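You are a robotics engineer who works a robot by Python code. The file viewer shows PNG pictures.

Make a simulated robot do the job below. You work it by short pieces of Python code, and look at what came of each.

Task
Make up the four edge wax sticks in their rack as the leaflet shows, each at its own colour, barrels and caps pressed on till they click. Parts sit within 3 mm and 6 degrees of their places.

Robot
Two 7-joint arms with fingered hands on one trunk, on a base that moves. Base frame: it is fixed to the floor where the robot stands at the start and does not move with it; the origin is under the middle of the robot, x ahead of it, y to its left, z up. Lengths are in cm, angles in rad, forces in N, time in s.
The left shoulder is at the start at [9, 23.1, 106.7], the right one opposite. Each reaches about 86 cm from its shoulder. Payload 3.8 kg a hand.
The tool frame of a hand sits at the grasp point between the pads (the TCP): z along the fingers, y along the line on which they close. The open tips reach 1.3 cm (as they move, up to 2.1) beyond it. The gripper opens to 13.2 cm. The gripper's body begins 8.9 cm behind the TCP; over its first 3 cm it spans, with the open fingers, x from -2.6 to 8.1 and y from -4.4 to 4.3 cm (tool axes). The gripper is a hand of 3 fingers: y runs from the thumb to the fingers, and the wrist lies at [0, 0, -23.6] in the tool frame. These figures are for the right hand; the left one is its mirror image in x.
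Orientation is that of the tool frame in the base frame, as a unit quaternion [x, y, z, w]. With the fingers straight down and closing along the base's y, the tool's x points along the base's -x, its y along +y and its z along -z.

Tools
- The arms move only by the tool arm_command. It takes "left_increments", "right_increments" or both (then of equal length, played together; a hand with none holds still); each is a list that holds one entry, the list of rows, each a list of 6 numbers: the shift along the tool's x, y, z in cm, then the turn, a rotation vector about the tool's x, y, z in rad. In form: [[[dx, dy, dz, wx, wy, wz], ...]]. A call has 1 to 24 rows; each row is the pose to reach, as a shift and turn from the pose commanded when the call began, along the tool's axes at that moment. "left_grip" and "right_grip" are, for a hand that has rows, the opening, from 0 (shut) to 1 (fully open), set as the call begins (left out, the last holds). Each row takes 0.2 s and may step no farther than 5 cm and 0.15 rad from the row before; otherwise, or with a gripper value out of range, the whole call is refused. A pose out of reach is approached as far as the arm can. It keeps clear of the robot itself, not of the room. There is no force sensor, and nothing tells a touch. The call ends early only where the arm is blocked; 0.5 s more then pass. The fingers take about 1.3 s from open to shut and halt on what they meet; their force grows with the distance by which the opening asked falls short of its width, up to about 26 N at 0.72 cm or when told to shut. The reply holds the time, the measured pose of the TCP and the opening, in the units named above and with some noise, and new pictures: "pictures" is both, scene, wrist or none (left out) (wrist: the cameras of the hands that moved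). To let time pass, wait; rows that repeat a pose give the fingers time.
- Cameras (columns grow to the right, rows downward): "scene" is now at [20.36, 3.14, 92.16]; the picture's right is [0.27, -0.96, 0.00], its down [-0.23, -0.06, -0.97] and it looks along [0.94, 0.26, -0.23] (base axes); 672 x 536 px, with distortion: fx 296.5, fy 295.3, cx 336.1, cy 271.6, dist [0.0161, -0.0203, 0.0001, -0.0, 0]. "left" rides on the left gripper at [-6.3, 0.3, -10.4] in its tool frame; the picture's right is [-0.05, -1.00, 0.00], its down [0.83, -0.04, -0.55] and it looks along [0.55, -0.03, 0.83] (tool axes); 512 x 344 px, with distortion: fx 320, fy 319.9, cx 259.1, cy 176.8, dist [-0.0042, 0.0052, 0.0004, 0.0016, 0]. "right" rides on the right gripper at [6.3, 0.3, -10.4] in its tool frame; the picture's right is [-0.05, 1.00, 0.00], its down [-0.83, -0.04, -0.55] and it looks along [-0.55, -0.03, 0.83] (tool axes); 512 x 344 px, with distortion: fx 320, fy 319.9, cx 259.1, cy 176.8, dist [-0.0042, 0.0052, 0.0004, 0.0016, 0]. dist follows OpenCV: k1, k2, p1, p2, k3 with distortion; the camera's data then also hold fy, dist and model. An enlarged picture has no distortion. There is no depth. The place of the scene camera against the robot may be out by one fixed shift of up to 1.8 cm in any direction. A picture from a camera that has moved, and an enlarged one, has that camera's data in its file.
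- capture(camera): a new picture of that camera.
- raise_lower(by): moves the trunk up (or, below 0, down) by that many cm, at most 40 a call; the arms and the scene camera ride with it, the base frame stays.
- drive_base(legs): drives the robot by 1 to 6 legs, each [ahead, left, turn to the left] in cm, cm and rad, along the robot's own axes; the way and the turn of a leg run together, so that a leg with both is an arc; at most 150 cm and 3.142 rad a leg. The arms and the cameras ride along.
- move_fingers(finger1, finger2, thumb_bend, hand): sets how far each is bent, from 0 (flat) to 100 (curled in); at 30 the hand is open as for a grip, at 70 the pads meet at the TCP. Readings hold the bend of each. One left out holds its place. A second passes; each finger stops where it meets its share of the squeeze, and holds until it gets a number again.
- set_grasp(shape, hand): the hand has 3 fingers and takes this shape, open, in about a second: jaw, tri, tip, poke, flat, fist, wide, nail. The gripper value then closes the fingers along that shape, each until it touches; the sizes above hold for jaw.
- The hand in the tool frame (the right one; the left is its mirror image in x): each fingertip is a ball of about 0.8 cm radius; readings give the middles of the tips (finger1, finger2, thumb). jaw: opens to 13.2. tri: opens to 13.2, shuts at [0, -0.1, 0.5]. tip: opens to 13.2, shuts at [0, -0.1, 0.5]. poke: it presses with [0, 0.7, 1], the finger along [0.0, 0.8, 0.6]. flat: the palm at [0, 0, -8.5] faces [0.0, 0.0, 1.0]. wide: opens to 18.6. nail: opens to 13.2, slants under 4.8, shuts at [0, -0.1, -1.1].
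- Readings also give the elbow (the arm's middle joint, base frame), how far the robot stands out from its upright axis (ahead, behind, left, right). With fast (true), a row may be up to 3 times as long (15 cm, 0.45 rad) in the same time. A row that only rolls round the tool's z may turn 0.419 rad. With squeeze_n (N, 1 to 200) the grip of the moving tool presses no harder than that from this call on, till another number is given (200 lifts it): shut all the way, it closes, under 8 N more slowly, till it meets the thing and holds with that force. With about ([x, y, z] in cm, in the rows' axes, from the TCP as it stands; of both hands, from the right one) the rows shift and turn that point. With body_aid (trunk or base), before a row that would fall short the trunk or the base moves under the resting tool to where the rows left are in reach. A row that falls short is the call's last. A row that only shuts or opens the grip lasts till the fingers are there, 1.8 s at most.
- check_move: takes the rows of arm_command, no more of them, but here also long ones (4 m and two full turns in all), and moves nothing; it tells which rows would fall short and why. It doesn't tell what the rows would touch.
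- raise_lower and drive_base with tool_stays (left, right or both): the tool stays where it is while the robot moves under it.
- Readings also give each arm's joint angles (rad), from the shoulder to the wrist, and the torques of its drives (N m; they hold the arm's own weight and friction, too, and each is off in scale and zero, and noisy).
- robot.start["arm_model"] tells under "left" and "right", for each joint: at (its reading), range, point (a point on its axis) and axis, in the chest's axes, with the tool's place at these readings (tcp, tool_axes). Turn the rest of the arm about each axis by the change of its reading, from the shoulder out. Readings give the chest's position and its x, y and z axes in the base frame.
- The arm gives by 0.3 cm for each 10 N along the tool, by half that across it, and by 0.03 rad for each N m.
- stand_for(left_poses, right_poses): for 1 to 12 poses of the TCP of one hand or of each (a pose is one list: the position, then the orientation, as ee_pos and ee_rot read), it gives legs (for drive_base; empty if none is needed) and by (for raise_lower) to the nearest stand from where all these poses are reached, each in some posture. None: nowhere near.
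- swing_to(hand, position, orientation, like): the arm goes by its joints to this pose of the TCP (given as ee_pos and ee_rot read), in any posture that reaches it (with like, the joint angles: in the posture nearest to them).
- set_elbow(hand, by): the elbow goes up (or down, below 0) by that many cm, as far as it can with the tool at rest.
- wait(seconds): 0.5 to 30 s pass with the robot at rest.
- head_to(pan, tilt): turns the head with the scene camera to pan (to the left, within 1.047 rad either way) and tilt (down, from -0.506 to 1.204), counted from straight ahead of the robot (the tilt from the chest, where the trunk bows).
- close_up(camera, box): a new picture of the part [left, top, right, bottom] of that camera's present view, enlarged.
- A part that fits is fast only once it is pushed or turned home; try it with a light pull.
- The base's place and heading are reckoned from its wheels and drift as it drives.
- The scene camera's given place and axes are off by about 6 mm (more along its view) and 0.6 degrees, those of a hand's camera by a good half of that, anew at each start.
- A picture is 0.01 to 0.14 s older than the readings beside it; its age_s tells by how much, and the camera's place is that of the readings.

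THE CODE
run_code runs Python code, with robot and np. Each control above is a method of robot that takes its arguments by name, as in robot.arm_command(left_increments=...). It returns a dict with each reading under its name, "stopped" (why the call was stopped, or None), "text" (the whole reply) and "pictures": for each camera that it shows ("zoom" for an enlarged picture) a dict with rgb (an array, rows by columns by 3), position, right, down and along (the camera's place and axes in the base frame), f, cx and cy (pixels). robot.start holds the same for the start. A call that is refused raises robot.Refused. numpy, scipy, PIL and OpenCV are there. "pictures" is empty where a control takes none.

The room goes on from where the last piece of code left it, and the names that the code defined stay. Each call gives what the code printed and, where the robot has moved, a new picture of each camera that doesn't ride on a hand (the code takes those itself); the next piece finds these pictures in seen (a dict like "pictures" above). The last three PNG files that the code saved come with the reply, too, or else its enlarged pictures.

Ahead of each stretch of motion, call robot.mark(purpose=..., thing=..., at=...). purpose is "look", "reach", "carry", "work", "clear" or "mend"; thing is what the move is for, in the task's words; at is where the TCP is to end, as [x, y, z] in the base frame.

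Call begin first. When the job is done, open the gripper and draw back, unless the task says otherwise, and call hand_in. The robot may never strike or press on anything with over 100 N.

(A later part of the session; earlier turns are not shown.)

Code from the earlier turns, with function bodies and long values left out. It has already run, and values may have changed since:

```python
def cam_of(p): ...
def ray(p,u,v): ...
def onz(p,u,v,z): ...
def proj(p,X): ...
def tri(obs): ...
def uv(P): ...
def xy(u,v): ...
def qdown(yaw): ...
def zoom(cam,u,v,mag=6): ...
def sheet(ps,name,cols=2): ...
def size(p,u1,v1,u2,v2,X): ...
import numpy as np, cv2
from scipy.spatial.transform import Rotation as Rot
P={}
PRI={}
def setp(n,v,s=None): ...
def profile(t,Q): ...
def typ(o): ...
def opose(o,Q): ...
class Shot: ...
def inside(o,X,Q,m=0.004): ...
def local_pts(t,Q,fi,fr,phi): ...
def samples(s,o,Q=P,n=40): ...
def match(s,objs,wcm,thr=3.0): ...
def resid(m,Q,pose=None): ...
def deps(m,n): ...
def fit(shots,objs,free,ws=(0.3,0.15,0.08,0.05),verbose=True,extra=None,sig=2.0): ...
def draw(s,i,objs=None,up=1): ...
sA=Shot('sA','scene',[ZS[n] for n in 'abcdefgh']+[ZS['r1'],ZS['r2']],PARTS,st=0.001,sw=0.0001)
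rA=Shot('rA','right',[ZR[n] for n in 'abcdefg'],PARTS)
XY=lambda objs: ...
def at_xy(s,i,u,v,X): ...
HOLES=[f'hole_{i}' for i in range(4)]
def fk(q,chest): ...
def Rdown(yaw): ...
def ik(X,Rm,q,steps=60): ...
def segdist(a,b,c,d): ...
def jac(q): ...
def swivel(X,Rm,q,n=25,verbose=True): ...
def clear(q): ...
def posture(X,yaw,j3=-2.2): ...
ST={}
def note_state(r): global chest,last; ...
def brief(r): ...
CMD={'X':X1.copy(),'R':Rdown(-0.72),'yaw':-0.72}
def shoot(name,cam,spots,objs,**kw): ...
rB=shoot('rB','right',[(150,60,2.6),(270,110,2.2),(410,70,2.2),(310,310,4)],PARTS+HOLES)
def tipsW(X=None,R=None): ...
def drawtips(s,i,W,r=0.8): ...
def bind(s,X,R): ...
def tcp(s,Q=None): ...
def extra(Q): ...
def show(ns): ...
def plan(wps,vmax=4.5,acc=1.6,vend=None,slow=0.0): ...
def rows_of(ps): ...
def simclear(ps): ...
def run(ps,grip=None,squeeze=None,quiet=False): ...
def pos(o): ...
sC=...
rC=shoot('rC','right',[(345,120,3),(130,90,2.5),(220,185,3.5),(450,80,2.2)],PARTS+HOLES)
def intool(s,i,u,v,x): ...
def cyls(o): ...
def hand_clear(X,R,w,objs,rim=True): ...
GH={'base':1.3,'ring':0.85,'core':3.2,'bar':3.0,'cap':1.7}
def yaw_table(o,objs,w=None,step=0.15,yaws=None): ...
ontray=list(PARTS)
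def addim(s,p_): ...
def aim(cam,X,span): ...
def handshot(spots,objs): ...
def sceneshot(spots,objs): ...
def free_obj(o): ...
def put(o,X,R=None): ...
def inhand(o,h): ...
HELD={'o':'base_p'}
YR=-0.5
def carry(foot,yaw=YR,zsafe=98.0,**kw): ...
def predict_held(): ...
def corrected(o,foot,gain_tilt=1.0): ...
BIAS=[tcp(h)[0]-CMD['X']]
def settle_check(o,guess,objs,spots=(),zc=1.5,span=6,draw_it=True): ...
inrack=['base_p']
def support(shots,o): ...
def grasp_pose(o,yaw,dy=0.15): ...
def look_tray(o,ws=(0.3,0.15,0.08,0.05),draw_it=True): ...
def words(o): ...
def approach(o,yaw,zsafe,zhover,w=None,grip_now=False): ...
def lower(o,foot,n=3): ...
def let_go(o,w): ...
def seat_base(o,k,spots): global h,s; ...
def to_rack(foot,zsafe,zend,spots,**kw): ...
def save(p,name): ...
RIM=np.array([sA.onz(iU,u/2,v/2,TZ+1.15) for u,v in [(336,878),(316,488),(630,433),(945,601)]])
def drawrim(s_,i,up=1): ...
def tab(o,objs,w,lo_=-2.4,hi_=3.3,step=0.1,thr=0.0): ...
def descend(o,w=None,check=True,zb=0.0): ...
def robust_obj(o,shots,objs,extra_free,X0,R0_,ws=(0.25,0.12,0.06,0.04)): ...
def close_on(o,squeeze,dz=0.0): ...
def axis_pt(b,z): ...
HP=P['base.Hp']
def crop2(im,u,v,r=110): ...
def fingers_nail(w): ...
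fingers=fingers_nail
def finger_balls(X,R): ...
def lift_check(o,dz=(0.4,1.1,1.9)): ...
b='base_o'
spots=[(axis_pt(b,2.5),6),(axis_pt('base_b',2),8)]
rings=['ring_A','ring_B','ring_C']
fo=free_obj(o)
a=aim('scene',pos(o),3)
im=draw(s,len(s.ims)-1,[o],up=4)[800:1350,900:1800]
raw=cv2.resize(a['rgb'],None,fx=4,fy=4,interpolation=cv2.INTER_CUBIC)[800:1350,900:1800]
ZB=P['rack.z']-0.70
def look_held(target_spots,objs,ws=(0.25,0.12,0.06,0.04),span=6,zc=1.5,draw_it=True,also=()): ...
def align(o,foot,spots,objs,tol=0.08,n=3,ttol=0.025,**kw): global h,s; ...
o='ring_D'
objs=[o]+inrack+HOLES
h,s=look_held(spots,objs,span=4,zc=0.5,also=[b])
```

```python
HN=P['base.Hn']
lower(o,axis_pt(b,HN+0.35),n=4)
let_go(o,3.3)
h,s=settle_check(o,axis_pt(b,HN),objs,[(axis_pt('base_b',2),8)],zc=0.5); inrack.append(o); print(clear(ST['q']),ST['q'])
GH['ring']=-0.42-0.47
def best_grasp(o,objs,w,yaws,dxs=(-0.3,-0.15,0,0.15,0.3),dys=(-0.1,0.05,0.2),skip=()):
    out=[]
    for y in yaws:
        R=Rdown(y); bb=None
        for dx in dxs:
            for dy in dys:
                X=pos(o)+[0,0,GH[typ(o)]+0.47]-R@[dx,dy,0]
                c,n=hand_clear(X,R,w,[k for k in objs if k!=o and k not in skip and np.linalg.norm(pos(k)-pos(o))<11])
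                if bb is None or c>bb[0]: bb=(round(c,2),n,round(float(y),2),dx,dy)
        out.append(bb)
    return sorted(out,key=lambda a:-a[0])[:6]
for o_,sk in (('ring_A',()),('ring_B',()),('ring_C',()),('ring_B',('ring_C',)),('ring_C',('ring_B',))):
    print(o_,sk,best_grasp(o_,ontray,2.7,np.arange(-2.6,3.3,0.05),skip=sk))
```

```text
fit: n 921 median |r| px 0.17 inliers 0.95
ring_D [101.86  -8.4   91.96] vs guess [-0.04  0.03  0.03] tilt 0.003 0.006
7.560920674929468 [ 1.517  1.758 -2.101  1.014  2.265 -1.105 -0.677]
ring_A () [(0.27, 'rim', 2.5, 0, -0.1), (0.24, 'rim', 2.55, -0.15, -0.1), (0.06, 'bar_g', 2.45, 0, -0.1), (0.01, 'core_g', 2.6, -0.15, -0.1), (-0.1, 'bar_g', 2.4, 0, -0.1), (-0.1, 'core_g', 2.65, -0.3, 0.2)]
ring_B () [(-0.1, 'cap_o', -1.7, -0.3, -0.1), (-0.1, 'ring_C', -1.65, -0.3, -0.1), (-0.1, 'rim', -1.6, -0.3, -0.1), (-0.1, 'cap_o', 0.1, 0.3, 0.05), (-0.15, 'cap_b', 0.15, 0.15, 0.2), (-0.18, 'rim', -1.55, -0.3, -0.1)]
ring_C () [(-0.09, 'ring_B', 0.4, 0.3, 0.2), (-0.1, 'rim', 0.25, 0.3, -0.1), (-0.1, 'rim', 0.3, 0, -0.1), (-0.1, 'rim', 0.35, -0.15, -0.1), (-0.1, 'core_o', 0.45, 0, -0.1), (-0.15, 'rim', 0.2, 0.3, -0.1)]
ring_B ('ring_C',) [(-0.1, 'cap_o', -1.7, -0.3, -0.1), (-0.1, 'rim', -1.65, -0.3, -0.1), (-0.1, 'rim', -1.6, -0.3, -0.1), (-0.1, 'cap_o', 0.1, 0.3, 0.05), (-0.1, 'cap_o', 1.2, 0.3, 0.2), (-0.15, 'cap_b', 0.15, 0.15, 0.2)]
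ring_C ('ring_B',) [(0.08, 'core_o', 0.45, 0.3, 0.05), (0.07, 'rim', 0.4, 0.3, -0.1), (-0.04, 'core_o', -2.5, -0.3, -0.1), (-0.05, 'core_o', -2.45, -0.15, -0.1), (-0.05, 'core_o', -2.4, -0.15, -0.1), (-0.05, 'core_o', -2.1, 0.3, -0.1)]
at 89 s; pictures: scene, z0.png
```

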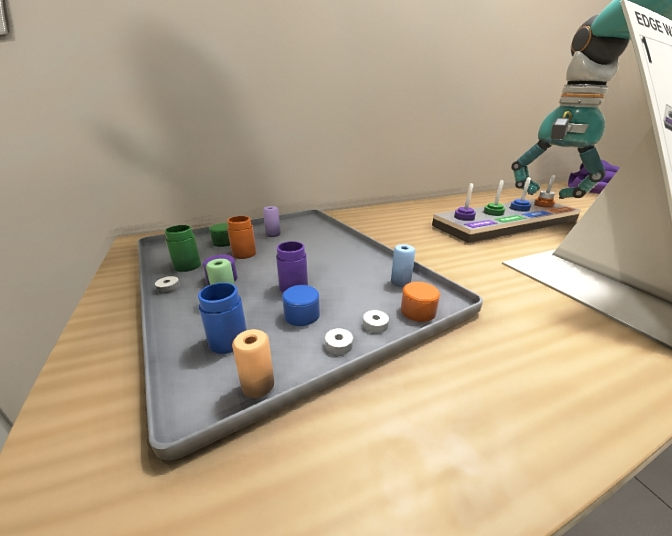

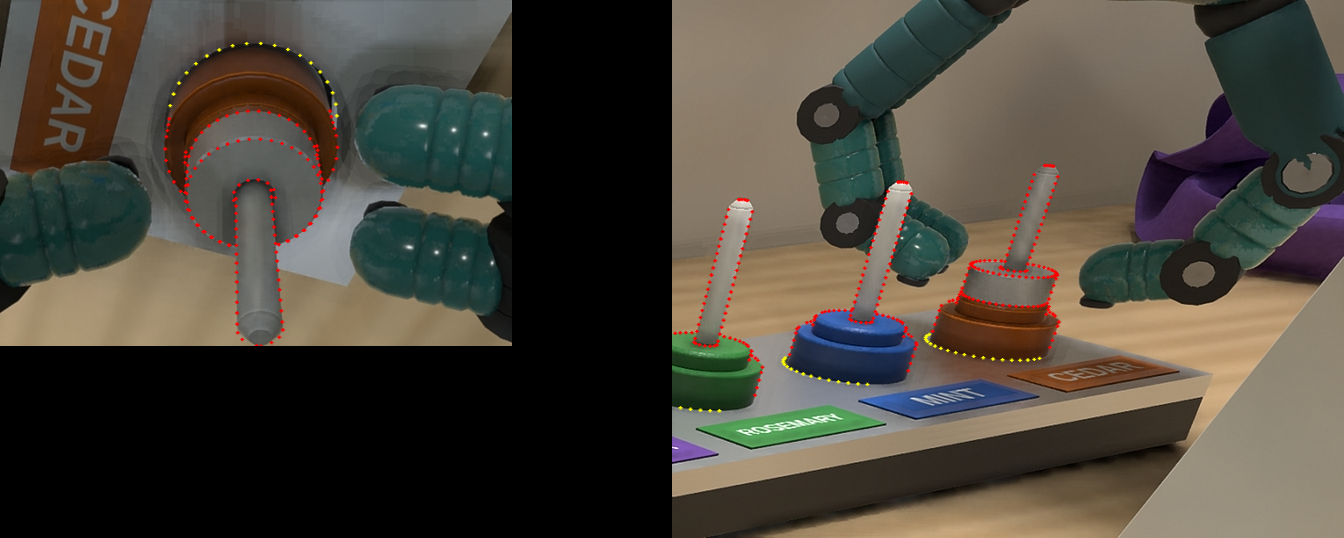

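```python
ontray=[k for k in ontray if k!='ring_D']
def fingers_nail(w,kn=True):
    yf=w/2+0.74; yt=w/2+0.87; S=[]
    def seg(a,b,ra,rb,n=6):
        for t in np.linspace(0,1,n): S.append(np.r_[np.array(a)*(1-t)+np.array(b)*t,ra*(1-t)+rb*t])
    def knuckle(c,r,hw):
        if kn:
            for a in np.arange(12)*np.pi/6:
                for x in (-hw+0.1,0,hw-0.1): S.append(np.r_[np.array(c)+[x,(r-0.1)*np.cos(a),(r-0.1)*np.sin(a)],0.1])
    for x in (1.2,-1.2):
        tip=[x,yf,-1.15]; dip=[x,yf+2.14,-2.07]; pip=[x,6.03-0.55*(2.45-yf),-5.1]
        seg(tip,dip,0.72,0.76); seg(dip,pip,0.78,0.85); seg(pip,[x,3.2,-8.9],0.95,1.0); knuckle(dip,0.83,0.86); knuckle(pip,0.95,0.98)
    tip=[0,-yt,-1.3]; dip=[0,-yt-2.0,-2.0]; pip=[0,-5.8+0.6*(2.6-yt),-5.1]
    seg(tip,dip,0.86,0.9); seg(dip,pip,0.92,1.0); seg(pip,[0,-3,-9],1.2,1.3); knuckle(dip,0.98,1.05); knuckle(pip,1.2,1.25)
    return np.array(S)
def sdf2(a,b): return np.hypot(np.maximum(a,0),np.maximum(b,0))+np.minimum(np.maximum(a,b),0)
def hand_clear(X,R,w,objs,rim=True,allc=False):
    S=fingers(w); W=S[:,:3]@R.T+X; r=S[:,3]; res=[(9,'none')]
    for o in objs:
        res.append((min(float((sdf2(np.hypot(*(W[:,:2]-c[:2]).T)-Rr,W[:,2]-c[2]-Hh)-r).min()) for c,Rr,Hh in cyls(o)),o))
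    if rim:
        for k in range(4):
            a,b=RIM[k],RIM[(k+1)%4]; e=(b-a)[:2]/np.linalg.norm((b-a)[:2]); d=W[:,:2]-a[:2]
            ins=d[:,0]*e[1]-d[:,1]*e[0]
            res.append((float((sdf2(np.maximum(ins-0.4,-ins-0.1),W[:,2]-a[2])-r).min()),'rim'))
    res.sort(key=lambda a:a[0])
    return [(round(c,2),n) for c,n in res[:3]] if allc else res[0]
for kn in (True,False):
    fingers=lambda w,kn=kn:fingers_nail(w,kn)
    for o_,sk in (('ring_A',()),('ring_B',()),('ring_C',()),('ring_B',('ring_C',)),('ring_C',('ring_B',))):
        print(kn,o_,sk,best_grasp(o_,ontray,2.7,np.arange(-2.6,3.3,0.05),skip=sk,dys=(0.05,0.15))[:3])
fingers=fingers_nail
def topmap(hands=(),box=(44,90,4,54),sc=20,extra_pts=()):
    x0,x1,y0,y1=box; im=np.full((int((y1-y0)*sc),int((x1-x0)*sc),3),255,np.uint8); T=lambda p:(int((p[0]-x0)*sc),int((y1-p[1])*sc))
    col={'p':(120,40,160),'g':(30,140,50),'b':(30,70,200),'o':(230,110,20)}
    for k in range(4): cv2.line(im,T(RIM[k]),T(RIM[(k+1)%4]),(90,90,90),3)
    for o in ontray:
        cv2.circle(im,T(pos(o)),int(P[typ(o)+'.R']*sc),col.get(o[-1],(0,0,0)),2); cv2.putText(im,o,T(pos(o)+[-1.2,0,0]),0,0.45,(0,0,0),1)
    for X,R,S in hands:
        for q in S:
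            W=X+R@q[:3]
            if W[2]<P['tray.z']+6: cv2.circle(im,T(W),int(q[3]*sc),(255,0,0) if W[2]<P['tray.z']+2.6 else (255,190,190),1)
    for gx in range(45,90,5): cv2.putText(im,str(gx),T([gx,y0+0.3]),0,0.4,(0,0,0),1)
    for gy in range(5,55,5): cv2.putText(im,str(gy),T([x0,gy]),0,0.4,(0,0,0),1)
    return im
save(topmap([grasp_pose('ring_A',2.52,0.1)+(fingers(2.7),),grasp_pose('ring_C',0.42,0.1)+(fingers(2.7),)]),'z0.png')
```

```text
True ring_A () [(0.29, 'bar_g', 2.5, 0, 0.15), (0.25, 'rim', 2.55, -0.15, 0.05), (0.05, 'bar_g', 2.45, 0, 0.15)]
True ring_B () [(-0.21, 'rim', 0.1, 0.3, 0.15), (-0.23, 'rim', -1.65, -0.15, 0.05), (-0.24, 'rim', 0.15, 0, 0.05)]
True ring_C () [(-0.11, 'rim', 0.35, 0.3, 0.05), (-0.13, 'ring_B', 0.4, 0.15, 0.15), (-0.18, 'ring_B', 0.45, 0.15, 0.15)]
True ring_B ('ring_C',) [(-0.16, 'cap_o', 1.2, 0.3, 0.15), (-0.21, 'rim', 0.1, 0.3, 0.15), (-0.22, 'rim', -1.7, -0.3, 0.05)]
True ring_C ('ring_B',) [(0.08, 'core_o', 0.45, 0.3, 0.05), (-0.02, 'rim', -2.55, -0.3, 0.15), (-0.04, 'rim', 0.4, 0.3, 0.05)]
False ring_A () [(0.51, 'core_g', 2.55, -0.15, 0.15), (0.33, 'bar_g', 2.5, -0.15, 0.15), (0.27, 'core_g', 2.6, -0.15, 0.15)]
False ring_B () [(-0.08, 'rim', -1.65, -0.3, 0.05), (-0.09, 'cap_o', 0.15, 0.15, 0.05), (-0.11, 'ring_C', -1.7, -0.3, 0.05)]
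False ring_C () [(0.14, 'ring_B', 0.35, 0.3, 0.05), (0.13, 'rim', 0.4, 0, 0.05), (0.02, 'rim', 0.3, 0.3, 0.05)]
False ring_B ('ring_C',) [(0.02, 'rim', 1.25, 0.3, 0.15), (-0.03, 'cap_o', 1.2, 0.3, 0.15), (-0.08, 'cap_o', -1.7, -0.3, 0.15)]
False ring_C ('ring_B',) [(0.39, 'rim', 0.4, 0.3, 0.05), (0.28, 'core_o', 0.45, 0.3, 0.15), (0.25, 'rim', -2.55, -0.3, 0.15)]
at 89 s; pictures: z0.png
```

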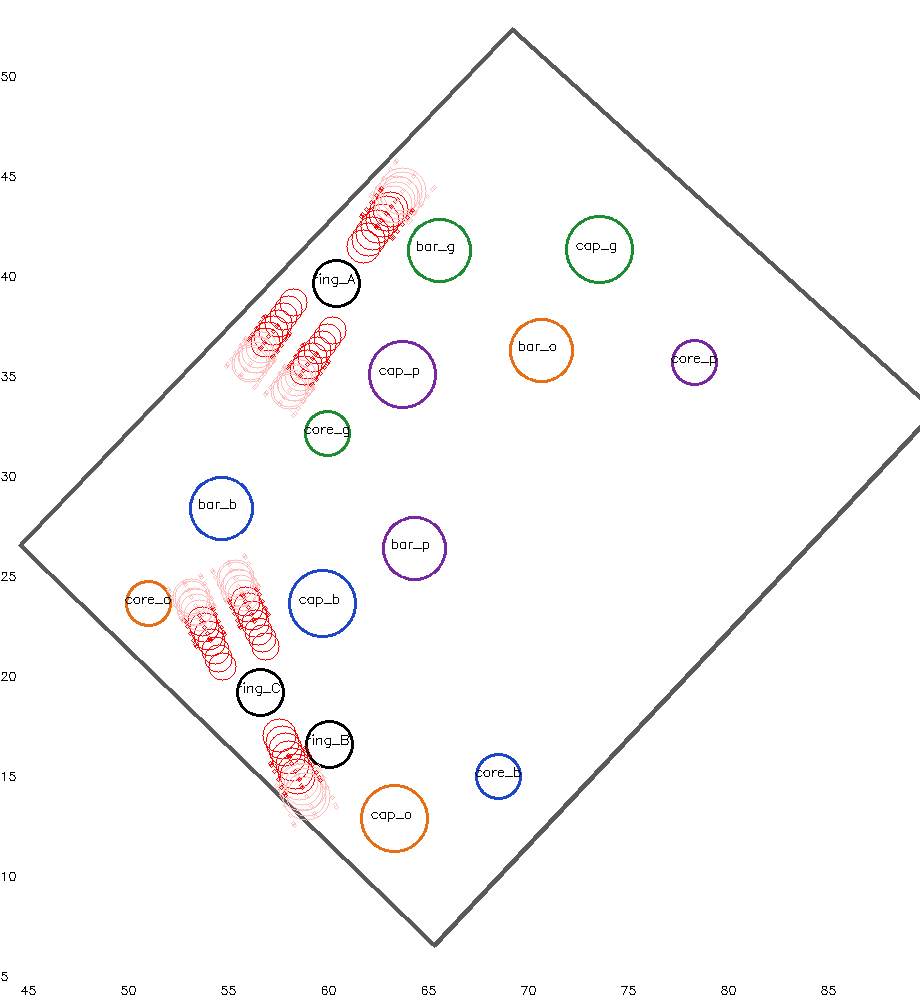

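```python
def clr(o,c,yaw,w,up=0,dx=0,dy=0.1,skip=(),allc=False):
    R=Rdown(yaw); X=np.r_[c[:2],P['tray.z']-0.42+up]-R@[dx,dy,0]
    return hand_clear(X,R,w,[k for k in ontray if k!=o and k not in skip and np.linalg.norm(pos(k)[:2]-c[:2])<11],allc=allc)
for o_,sk in (('ring_B',()),('ring_C',()),('ring_B',('ring_C',)),('ring_C',('ring_B',))):
    for up in (0.3,0.5,0.65):
        T=[(round(clr(o_,pos(o_),y,2.6,up,dx,skip=sk)[0],2),round(float(y),2),dx) for y in np.arange(-2.6,3.3,0.05) for dx in (-0.25,0,0.25)]
        T.sort(reverse=True); print(o_,sk,up,T[:4],clr(o_,pos(o_),T[0][1],2.6,up,T[0][2],skip=sk,allc=True))
```

```text
ring_B () 0.3 [(-0.15, 0.1, -0.25), (-0.15, -1.65, -0.25), (-0.16, -1.5, -0.25), (-0.17, -0.05, 0.25)] [(-0.15, 'rim'), (0.02, 'ring_C'), (0.17, 'cap_b')]
ring_B () 0.5 [(-0.01, 1.4, 0), (-0.01, 1.25, 0.25), (-0.02, 1.35, 0), (-0.02, 1.3, 0.25)] [(-0.01, 'ring_C'), (0.0, 'rim'), (0.37, 'cap_o')]
ring_B () 0.65 [(0.12, 1.35, 0), (0.12, 1.3, 0.25), (0.12, 0.05, -0.25), (0.11, 1.4, 0)] [(0.12, 'ring_C'), (0.18, 'cap_o'), (0.19, 'rim')]
ring_C () 0.3 [(0.01, 0.45, 0.25), (0.01, 0.4, 0.25), (-0.13, 0.4, 0), (-0.13, 0.35, 0.25)] [(0.01, 'ring_B'), (0.07, 'core_o'), (0.25, 'rim')]
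ring_C () 0.5 [(0.12, 0.4, 0.25), (0.08, 0.45, 0.25), (0.04, 0.35, 0.25), (-0.0, 0.4, 0)] [(0.12, 'rim'), (0.21, 'ring_B'), (0.36, 'core_o')]
ring_C () 0.65 [(0.25, 0.4, 0.25), (0.17, 0.45, 0.25), (0.14, 0.35, 0.25), (0.13, -2.55, -0.25)] [(0.25, 'rim'), (0.36, 'ring_B'), (0.4, 'core_o')]
ring_B ('ring_C',) 0.3 [(-0.03, 1.35, 0.25), (-0.03, 1.3, 0.25), (-0.03, 1.3, 0), (-0.03, 1.25, 0.25)] [(-0.03, 'rim'), (0.43, 'cap_o'), (0.71, 'core_b')]
ring_B ('ring_C',) 0.5 [(0.17, 1.35, 0.25), (0.17, 1.3, 0.25), (0.13, 1.4, 0.25), (0.06, 1.45, 0.25)] [(0.17, 'rim'), (0.43, 'cap_o'), (0.78, 'core_b')]
ring_B ('ring_C',) 0.65 [(0.32, 1.35, 0.25), (0.25, 1.4, 0.25), (0.23, 1.3, 0.25), (0.19, 1.45, 0.25)] [(0.32, 'rim'), (0.43, 'cap_o'), (0.85, 'core_b')]
ring_C ('ring_B',) 0.3 [(0.07, 0.45, 0.25), (0.04, 0.4, 0.25), (0.03, -2.55, -0.25), (-0.03, -2.6, 0)] [(0.07, 'core_o'), (0.25, 'rim'), (0.83, 'cap_b')]
ring_C ('ring_B',) 0.5 [(0.17, -2.55, -0.25), (0.17, -2.6, -0.25), (0.14, -2.6, 0), (0.12, 0.4, 0.25)] [(0.17, 'core_o'), (0.19, 'rim'), (1.24, 'bar_b')]
ring_C ('ring_B',) 0.65 [(0.32, -2.6, -0.25), (0.25, 0.4, 0.25), (0.2, -2.6, 0), (0.17, 0.45, 0.25)] [(0.32, 'rim'), (0.44, 'core_o'), (1.1, 'bar_b')]
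at 89 s; pictures: none, as the robot has not moved
```

```python
def split(R,near=0.0):
    n=-R[:,2]; ax=np.cross([0,0,1.],n); sn=np.linalg.norm(ax); tv=ax*(np.arcsin(min(1,sn))/sn if sn>1e-9 else 0)
    R0_=Rot.from_rotvec(-tv).as_matrix()@R; y=np.arctan2(-R0_[1,0],-R0_[0,0])
    return (y+2.6)%(2*np.pi)-2.6,tv[:2]
def plan(wps,vmax=4.5,acc=1.6,vend=None,slow=0.0,roll=0.135):
    pts=[CMD['X']]+[np.array(w[0],float) for w in wps]; Rs=[CMD['R']]+[w[1] for w in wps]
    V=[np.r_[p,split(R)[0]/roll*vmax,split(R)[1]/0.06*vmax*0.5] for p,R in zip(pts,Rs)]
    D=[V[0]]
    for i in range(1,len(V)):
        rad=wps[i-1][2] if len(wps[i-1])>2 and i<len(V)-1 else 0
        if rad>0:
            a,b=V[i-1]-V[i],V[i+1]-V[i]; nrm_=lambda v:max(np.linalg.norm(v[:3]),abs(v[3]),1e-9); la,lb=nrm_(a),nrm_(b)
            A=V[i]+a*min(rad/la,nrm_(D[-1]-V[i])/la); B_=V[i]+b*min(rad/lb,0.5 if i<len(V)-2 else 1.0)
            for t in np.linspace(0,1,12): D.append((1-t)**2*A+2*t*(1-t)*V[i]+t*t*B_)
        else: D.append(V[i])
    D=np.array(D); dd=np.diff(D,axis=0)
    ds=np.maximum(np.linalg.norm(dd[:,:3],axis=1),np.linalg.norm(dd[:,3:],axis=1))+1e-9
    S=np.r_[0,np.cumsum(ds)]; L=S[-1]
    s_=np.linspace(0,L,600); sm=(s_[1:]+s_[:-1])/2
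    v=np.minimum(vmax,np.minimum(np.sqrt(2*acc*sm),np.sqrt(2*acc*(L-sm))))
    if vend: v=np.minimum(v,np.sqrt(vend**2+2*acc*np.maximum(0,L-slow-sm)))
    T=np.r_[0,np.cumsum(np.diff(s_)/v)]; n=max(1,int(np.ceil(T[-1]-1e-6)))
    sk=np.interp(np.arange(1,n+1)*T[-1]/n,T,s_)
    W=np.stack([np.interp(sk,S,D[:,k]) for k in range(6)],1)
    return [(w[:3],Rot.from_rotvec(np.r_[w[4:]*0.06/vmax/0.5,0]).as_matrix()@Rdown(w[3]*roll/vmax)) for w in W]
o='ring_A'; ya=2.52; Ra=Rdown(ya); Xa=np.r_[pos(o)[:2],P['tray.z']-0.42]-Ra@[-0.07,0.15,0]
print(hand_clear(Xa,Ra,2.7,[k for k in ontray if k!=o],allc=True))
ps=plan([(np.r_[CMD['X'][:2],98.5],Rdown(YR),1.5),(np.r_[Xa[:2],97.0],Ra,2.0),(np.r_[Xa[:2],94.3],Ra)],roll=0.25)
print(len(ps),simclear(ps[::2]+ps[-1:])); print(np.round([np.r_[p[0],split(p[1])[0],split(p[1])[1]] for p in ps],3))
print(robot.check_move(right_increments=[rows_of(ps)])['text'])
```

```text
[(0.3, 'rim'), (0.31, 'bar_g'), (0.61, 'core_g')]
19 (np.float64(8.0), array([ 1.8 ,  0.82, -1.71,  1.4 ,  1.86, -1.27, -2.16]), np.float64(0.0))
[[ 1.01903e+02 -8.50900e+00  9.26620e+01 -5.00000e-01  1.30000e-02
  -2.20000e-02]
 [ 1.01903e+02 -8.50900e+00  9.51150e+01 -5.00000e-01  7.00000e-03
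  -1.30000e-02]
 [ 1.01175e+02 -7.64900e+00  9.84430e+01 -4.46000e-01  0.00000e+00
  -0.00000e+00]
 [ 9.83500e+01 -4.30800e+00  9.83700e+01 -2.38000e-01  0.00000e+00
  -0.00000e+00]
 [ 9.55240e+01 -9.66000e-01  9.82660e+01 -2.90000e-02  0.00000e+00
  -0.00000e+00]
 [ 9.26980e+01  2.37600e+00  9.81630e+01  1.79000e-01  0.00000e+00
  -0.00000e+00]
 [ 8.98720e+01  5.71800e+00  9.80590e+01  3.88000e-01  0.00000e+00
  -0.00000e+00]
 [ 8.70460e+01  9.06000e+00  9.79560e+01  5.96000e-01  0.00000e+00
  -0.00000e+00]
 [ 8.42200e+01  1.24010e+01  9.78520e+01  8.05000e-01  0.00000e+00
  -0.00000e+00]
 [ 8.13930e+01  1.57430e+01  9.77480e+01  1.01300e+00  0.00000e+00
  -0.00000e+00]
 [ 7.85670e+01  1.90850e+01  9.76450e+01  1.22200e+00  0.00000e+00
  -0.00000e+00]
 [ 7.57410e+01  2.24270e+01  9.75410e+01  1.43000e+00  0.00000e+00
  -0.00000e+00]
 [ 7.29150e+01  2.57690e+01  9.74380e+01  1.63900e+00  0.00000e+00
  -0.00000e+00]
 [ 7.00890e+01  2.91110e+01  9.73340e+01  1.84700e+00  0.00000e+00
  -0.00000e+00]
 [ 6.72630e+01  3.24530e+01  9.72310e+01  2.05600e+00  0.00000e+00
  -0.00000e+00]
 [ 6.44370e+01  3.57950e+01  9.71270e+01  2.26400e+00  0.00000e+00
  -0.00000e+00]
 [ 6.19040e+01  3.87900e+01  9.69850e+01  2.45100e+00  0.00000e+00
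  -0.00000e+00]
 [ 6.09800e+01  3.98830e+01  9.52500e+01  2.51900e+00  0.00000e+00
  -0.00000e+00]
 [ 6.09720e+01  3.98920e+01  9.43000e+01  2.52000e+00  0.00000e+00
  -0.00000e+00]]
every row is in reach
right fingertips at the last pose, as now bent (base frame): [[60.5, 37.2, 95.5], [58.6, 38.6, 95.4], [62.5, 42.0, 95.6]]
at 89 s; pictures: scene
```

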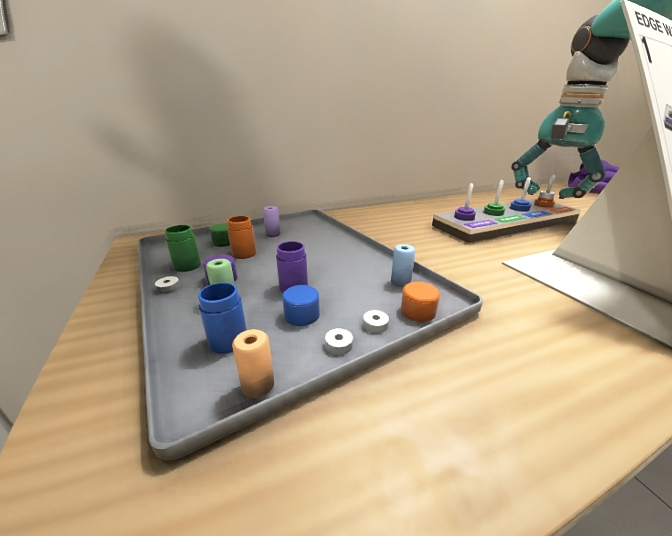

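```python
np.set_printoptions(suppress=True,linewidth=170)
robot.mark(purpose='reach',thing='white ring',at=[float(v) for v in Xa])
try: run(ps)
except robot.Refused as e:
    print('refused',e)
    ps=plan([(np.r_[CMD['X'][:2],98.5],Rdown(YR),1.5),(np.r_[Xa[:2],97.0],Ra,2.0),(np.r_[Xa[:2],94.3],Ra)],roll=0.146,acc=2.2); print(len(ps))
    run(ps[:24]); 
    if len(ps)>24: run(ps[24:])
ST['yaw']=ya
h,s=look_tray(o)
addim(h,zoom('right',256,172,1.0)); save(cv2.resize(drawrim(h,len(h.ims)-1),None,fx=2,fy=2),'z1.png')
```

```text
refused row 4 steps farther than a row can; nothing moved
25
24 rows t 94.3 stopped None X [61.05 39.96 95.65] err [0.05 0.1  0.05] [0.003 0.001 0.003] w 3.13 
  q [ 1.824  0.834 -1.717  1.398  1.887 -1.278 -2.175] elbow [67.93, 11.95, 126.9] clear 16.3 chest [ 21.56  -0.77 118.2 ] 
  tips [[1.24, 2.35, -1.07], [-1.21, 2.39, -0.99], [-0.02, -2.63, -1.16]] tau [14.65  4.23  5.61 -1.27 -0.03  0.26  0.02]
1 rows t 94.9 stopped None X [61.03 39.94 94.15] err [ 0.06  0.05 -0.15] [ 0.003  0.003 -0.   ] w 3.13 
  q [ 1.799  0.824 -1.719  1.388  1.871 -1.258 -2.171] elbow [68.55, 11.81, 126.62] clear 15.9 chest [ 21.56  -0.8  118.2 ] 
  tips [[1.24, 2.35, -1.07], [-1.21, 2.39, -0.99], [-0.02, -2.63, -1.16]] tau [14.75  3.9   5.47 -0.72 -0.09  0.26  0.03]
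ring_A moved [0.   0.01] support (0.81, 385) bias [ 0.11  0.18 -0.17] in tool [-0.06  0.35  5.58]
at 95 s; pictures: scene, z0.png, z1.png
```

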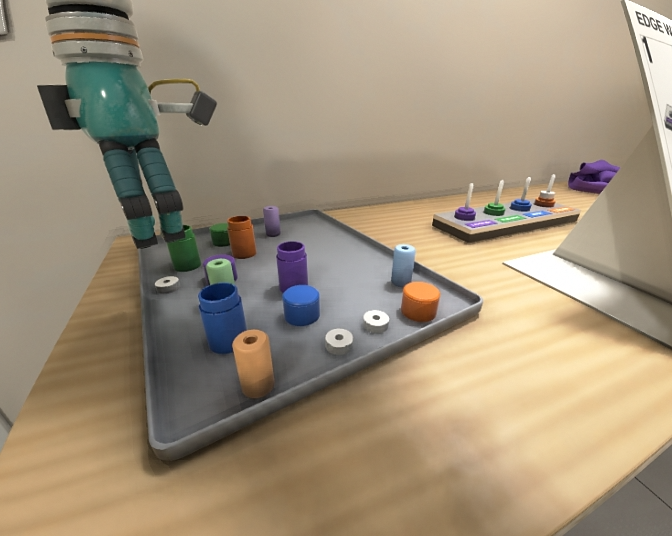

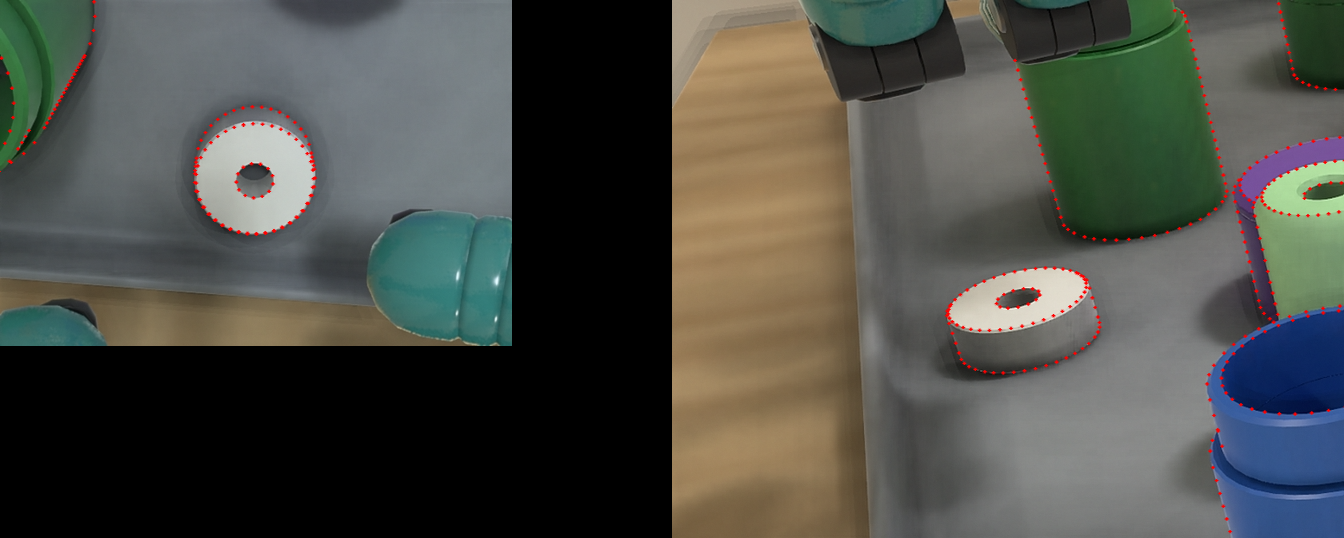

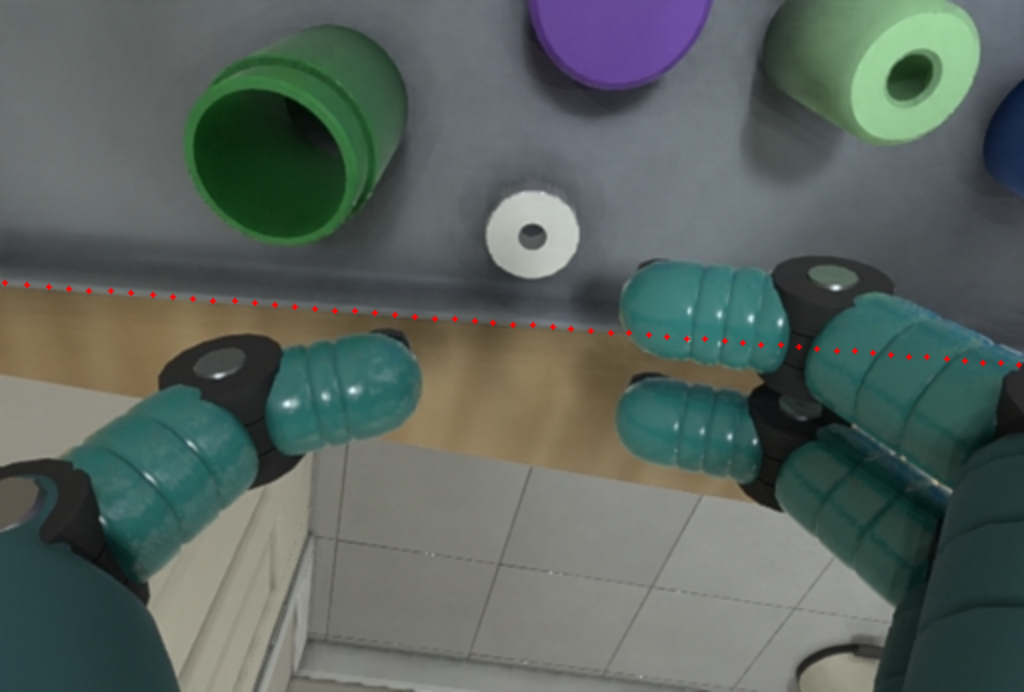

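```python
def nail_down(o,yaw,dx=0,dy=0.15,w=2.8,mid=True):
    global h,s
    R=Rdown(yaw); tgt=lambda:np.r_[pos(o)[:2],P['tray.z']-0.45]-R@[dx,dy,0]
    if mid:
        run(plan([(tgt()+[0,0,1.35]-BIAS[0]*[0.7,0.7,0.5],R)],acc=1.0,vmax=2.5),grip=w/13.2,quiet=True)
        h,s=look_tray(o); X,Rt=tcp(h); print('  room if straight down',hand_clear(np.r_[X[:2],tgt()[2]],Rt,w,[k for k in ontray if k!=o],allc=True))
        run(plan([(tgt()-BIAS[0]*[0.9,0.9,0.7],R)],acc=0.5),quiet=True)
    else:
        run(plan([(tgt()-BIAS[0]*[0.7,0.7,0.5],R)],acc=1.0,vmax=2.5,vend=0.6,slow=0.3),grip=w/13.2,quiet=True)
    h,s=look_tray(o); X,Rt=tcp(h); print('  room',hand_clear(X,Rt,w,[k for k in ontray if k!=o],allc=True),'tips',ST['tips'].tolist())
nail_down(o,ya,dx=-0.07)
addim(h,zoom('right',256,172,1.0)); save(cv2.resize(drawrim(h,len(h.ims)-1),None,fx=2,fy=2),'z1.png')
```

```text
ring_A moved [0. 0.] support (0.88, 419) bias [-0.06  0.15 -0.06] in tool [0.05 0.09 0.93]
  room if straight down [(0.18, 'rim'), (0.41, 'bar_g'), (0.72, 'core_g')]
ring_A moved [-0.  0.] support (0.91, 407) bias [-0.17  0.07  0.08] in tool [-0.02  0.03 -0.33]
  room [(0.26, 'rim'), (0.34, 'bar_g'), (0.64, 'core_g')] tips [[1.18, 2.31, -1.16], [-1.16, 2.21, -1.03], [-0.04, -2.3, -1.26]]
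at 97 s; pictures: scene, z0.png, z1.png
```

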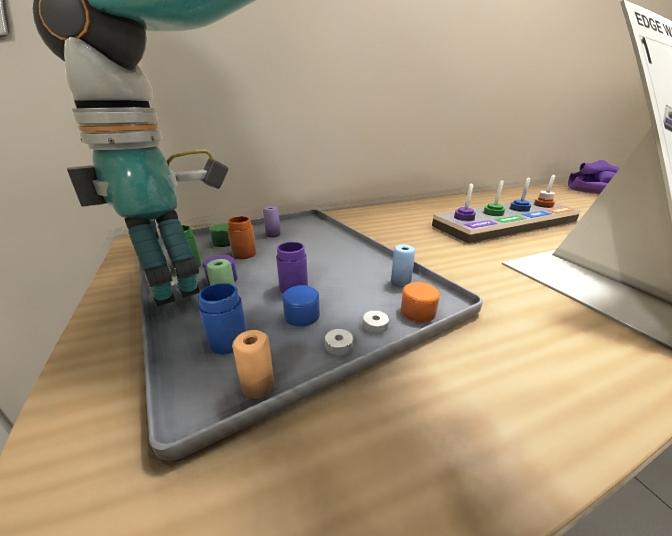

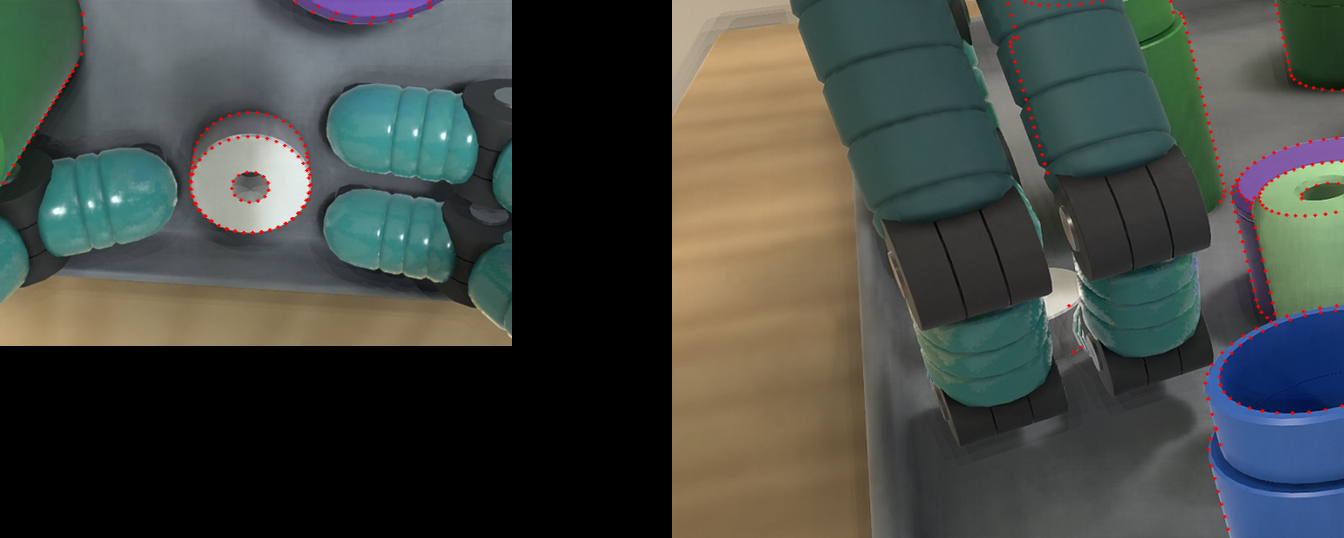

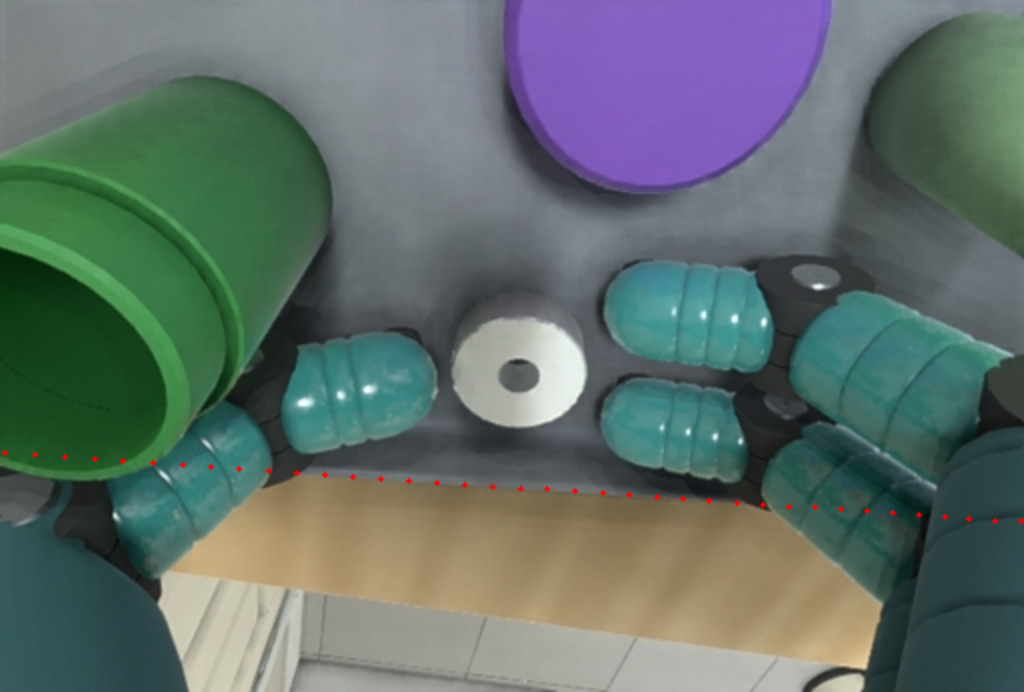

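```python
h,s=close_on(o,5,dz=-0.2)
robot.mark(purpose='carry',thing='white ring',at=[float(v) for v in axis_pt('base_b',2.2)])
h,s=lift_check(o,dz=(0.4,1.1,1.9,2.7))
print(support([h],'bar_g'))
```

```text
5 rows t 98.8 stopped None X [61.06 39.91 88.1 ] err [0.03 0.14 0.16] [ 0.003  0.003 -0.   ] w 1.6 
  q [ 1.707  0.773 -1.754  1.361  1.813 -1.162 -2.161] elbow [68.42, 13.03, 122.66] clear 14.6 chest [ 21.52  -0.84 118.23] 
  tips [[1.23, 1.53, -1.1], [-1.25, 1.46, -1.06], [-0.03, -1.78, -1.35]] tau [14.71  4.2   5.05 -0.68 -0.03  0.12  0.  ]
held ring_A shift [0.04 0.04 0.02] tilt 0.017 -0.02 in hand [-0.04  0.09 -0.49] support (0.84, 252)
w 1.43 [[1.18, 1.38, -1.17], [-1.25, 1.46, -1.06], [-0.07, -1.75, -1.28]]
after lift: in hand [-0.04  0.09 -0.42] tilt 0.026 -0.006 support (0.79, 84)
(0.0, 0)
at 100 s; pictures: scene, z1.png, z0.png
```

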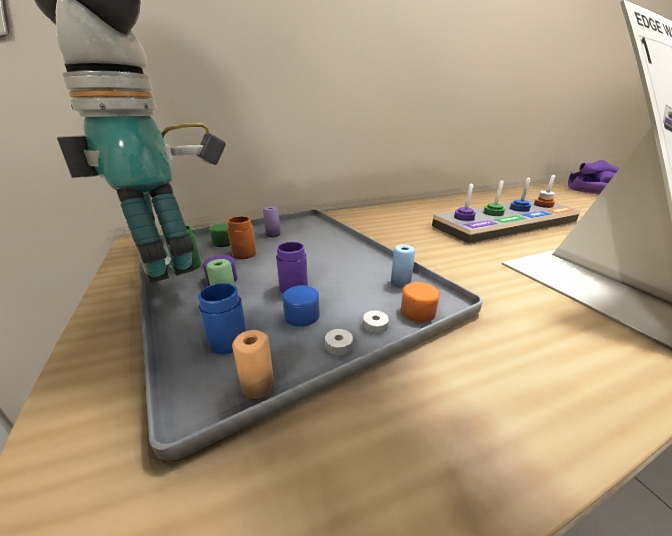

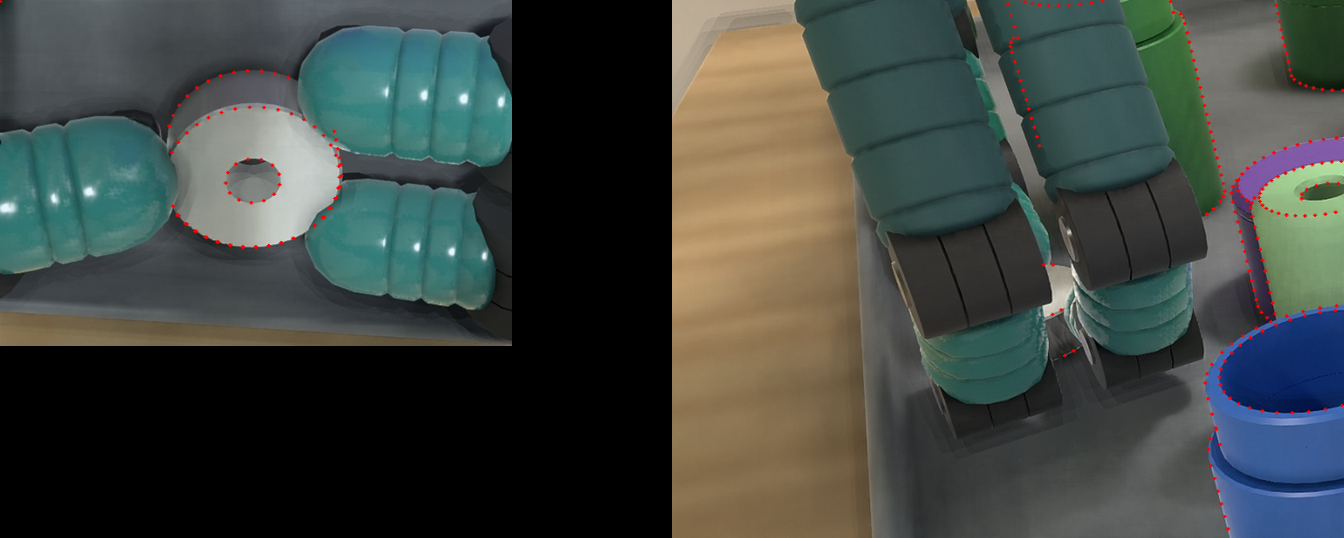

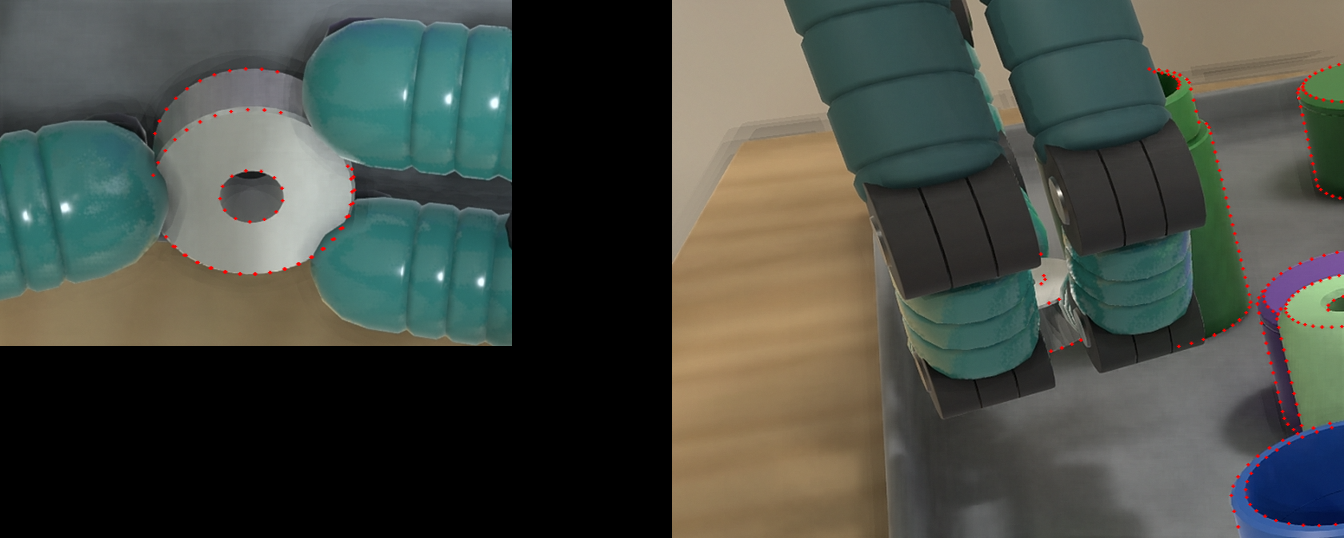

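```python
def to_rack(foot,zsafe,zend,spots,yaw=YR,roll=0.135,acc=1.6,mark=True,**kw):
    o=HELD['o']; R=Rdown(yaw)
    n=(R@HELD['R'])[:,2]; R=Rot.from_rotvec(np.cross(n,[0,0,1.])).as_matrix()@R
    X=np.array(foot)-R@HELD['t']
    ps=plan([(np.r_[CMD['X'][:2],zsafe+0.5],CMD['R'],1.5),(np.r_[X[:2],max(zsafe,X[2]+1.0)],R,2.0),(X,R)],vend=0.9,slow=0.2,roll=roll,acc=acc)
    c=simclear(ps[::3]+ps[-1:]); print('sim',c,len(ps)); assert c[0]>6.8 and c[2]<1e-3 and len(ps)<=24,c
    if mark: robot.mark(purpose='carry',thing=words(o),at=[float(X[0]),float(X[1]),float(zend+HELD['t'][2])])
    run(ps); BIAS[0]=ST['X']-CMD['X']
    return look_held(spots,[o]+inrack+HOLES,**kw)
b='base_b'; spots=[(axis_pt(b,2.5),6),(axis_pt('base_o',2),8),(axis_pt('base_g',2),8)]
HELD['R']=Rot.from_rotvec([0.035,0,0]).as_matrix()@HELD['R'] if False else HELD['R']
h,s=to_rack(axis_pt(b,HP+0.8),97.0,ZB+2.5,spots,yaw=-0.2,roll=0.146,acc=2.0,span=4,zc=0.5,also=[b])
print('offset',(axis_pt(b,HP)-pos(o)).round(3))
objs=[o]+inrack+HOLES
print(align(o,lambda:axis_pt(b,HP+0.35),spots,objs,tol=0.11,ttol=0.045,span=4,zc=0.5,also=[b]))
```

```text
sim (np.float64(10.0), array([ 1.72,  1.85, -2.03,  1.25,  2.04, -1.24, -0.71]), np.float64(0.0)) 23
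23 rows t 105.0 stopped None X [97.99 -3.59 96.32] err [ 0.23 -0.12  0.01] [-0.004 -0.004 -0.   ] w 1.43 
  q [ 1.592  1.841 -1.908  1.239  2.035 -1.246 -0.717] elbow [73.85, -19.8, 127.85] clear 9.9 chest [ 21.48  -0.93 118.25] 
  tips [[1.18, 1.38, -1.17], [-1.25, 1.46, -1.06], [-0.07, -1.75, -1.28]] tau [ 5.82  3.29  5.03 -1.3  -0.08  0.22  0.02]
ring_A [97.93 -3.38 96.81] tilt 0.017 0.024 sd [0.013, 0.011, 0.01, 0.01, 0.006] in hand [-0.02  0.08 -0.45] bias [0.14 0.03 0.05] support (0.85, 268) [('base_b', [97.82, -3.4])] w 1.43
offset [-0.113 -0.024 -0.877]
ring_A [97.78 -3.39 96.23] tilt 0.004 0.001 sd [0.013, 0.011, 0.009, 0.009, 0.006] in hand [-0.02  0.08 -0.45] bias [0.1  0.05 0.  ] support (0.86, 277) [('base_b', [97.82, -3.41])] w 1.43
  offset [ 0.035 -0.018  0.052]
True
at 106 s; pictures: scene, z0.png
```

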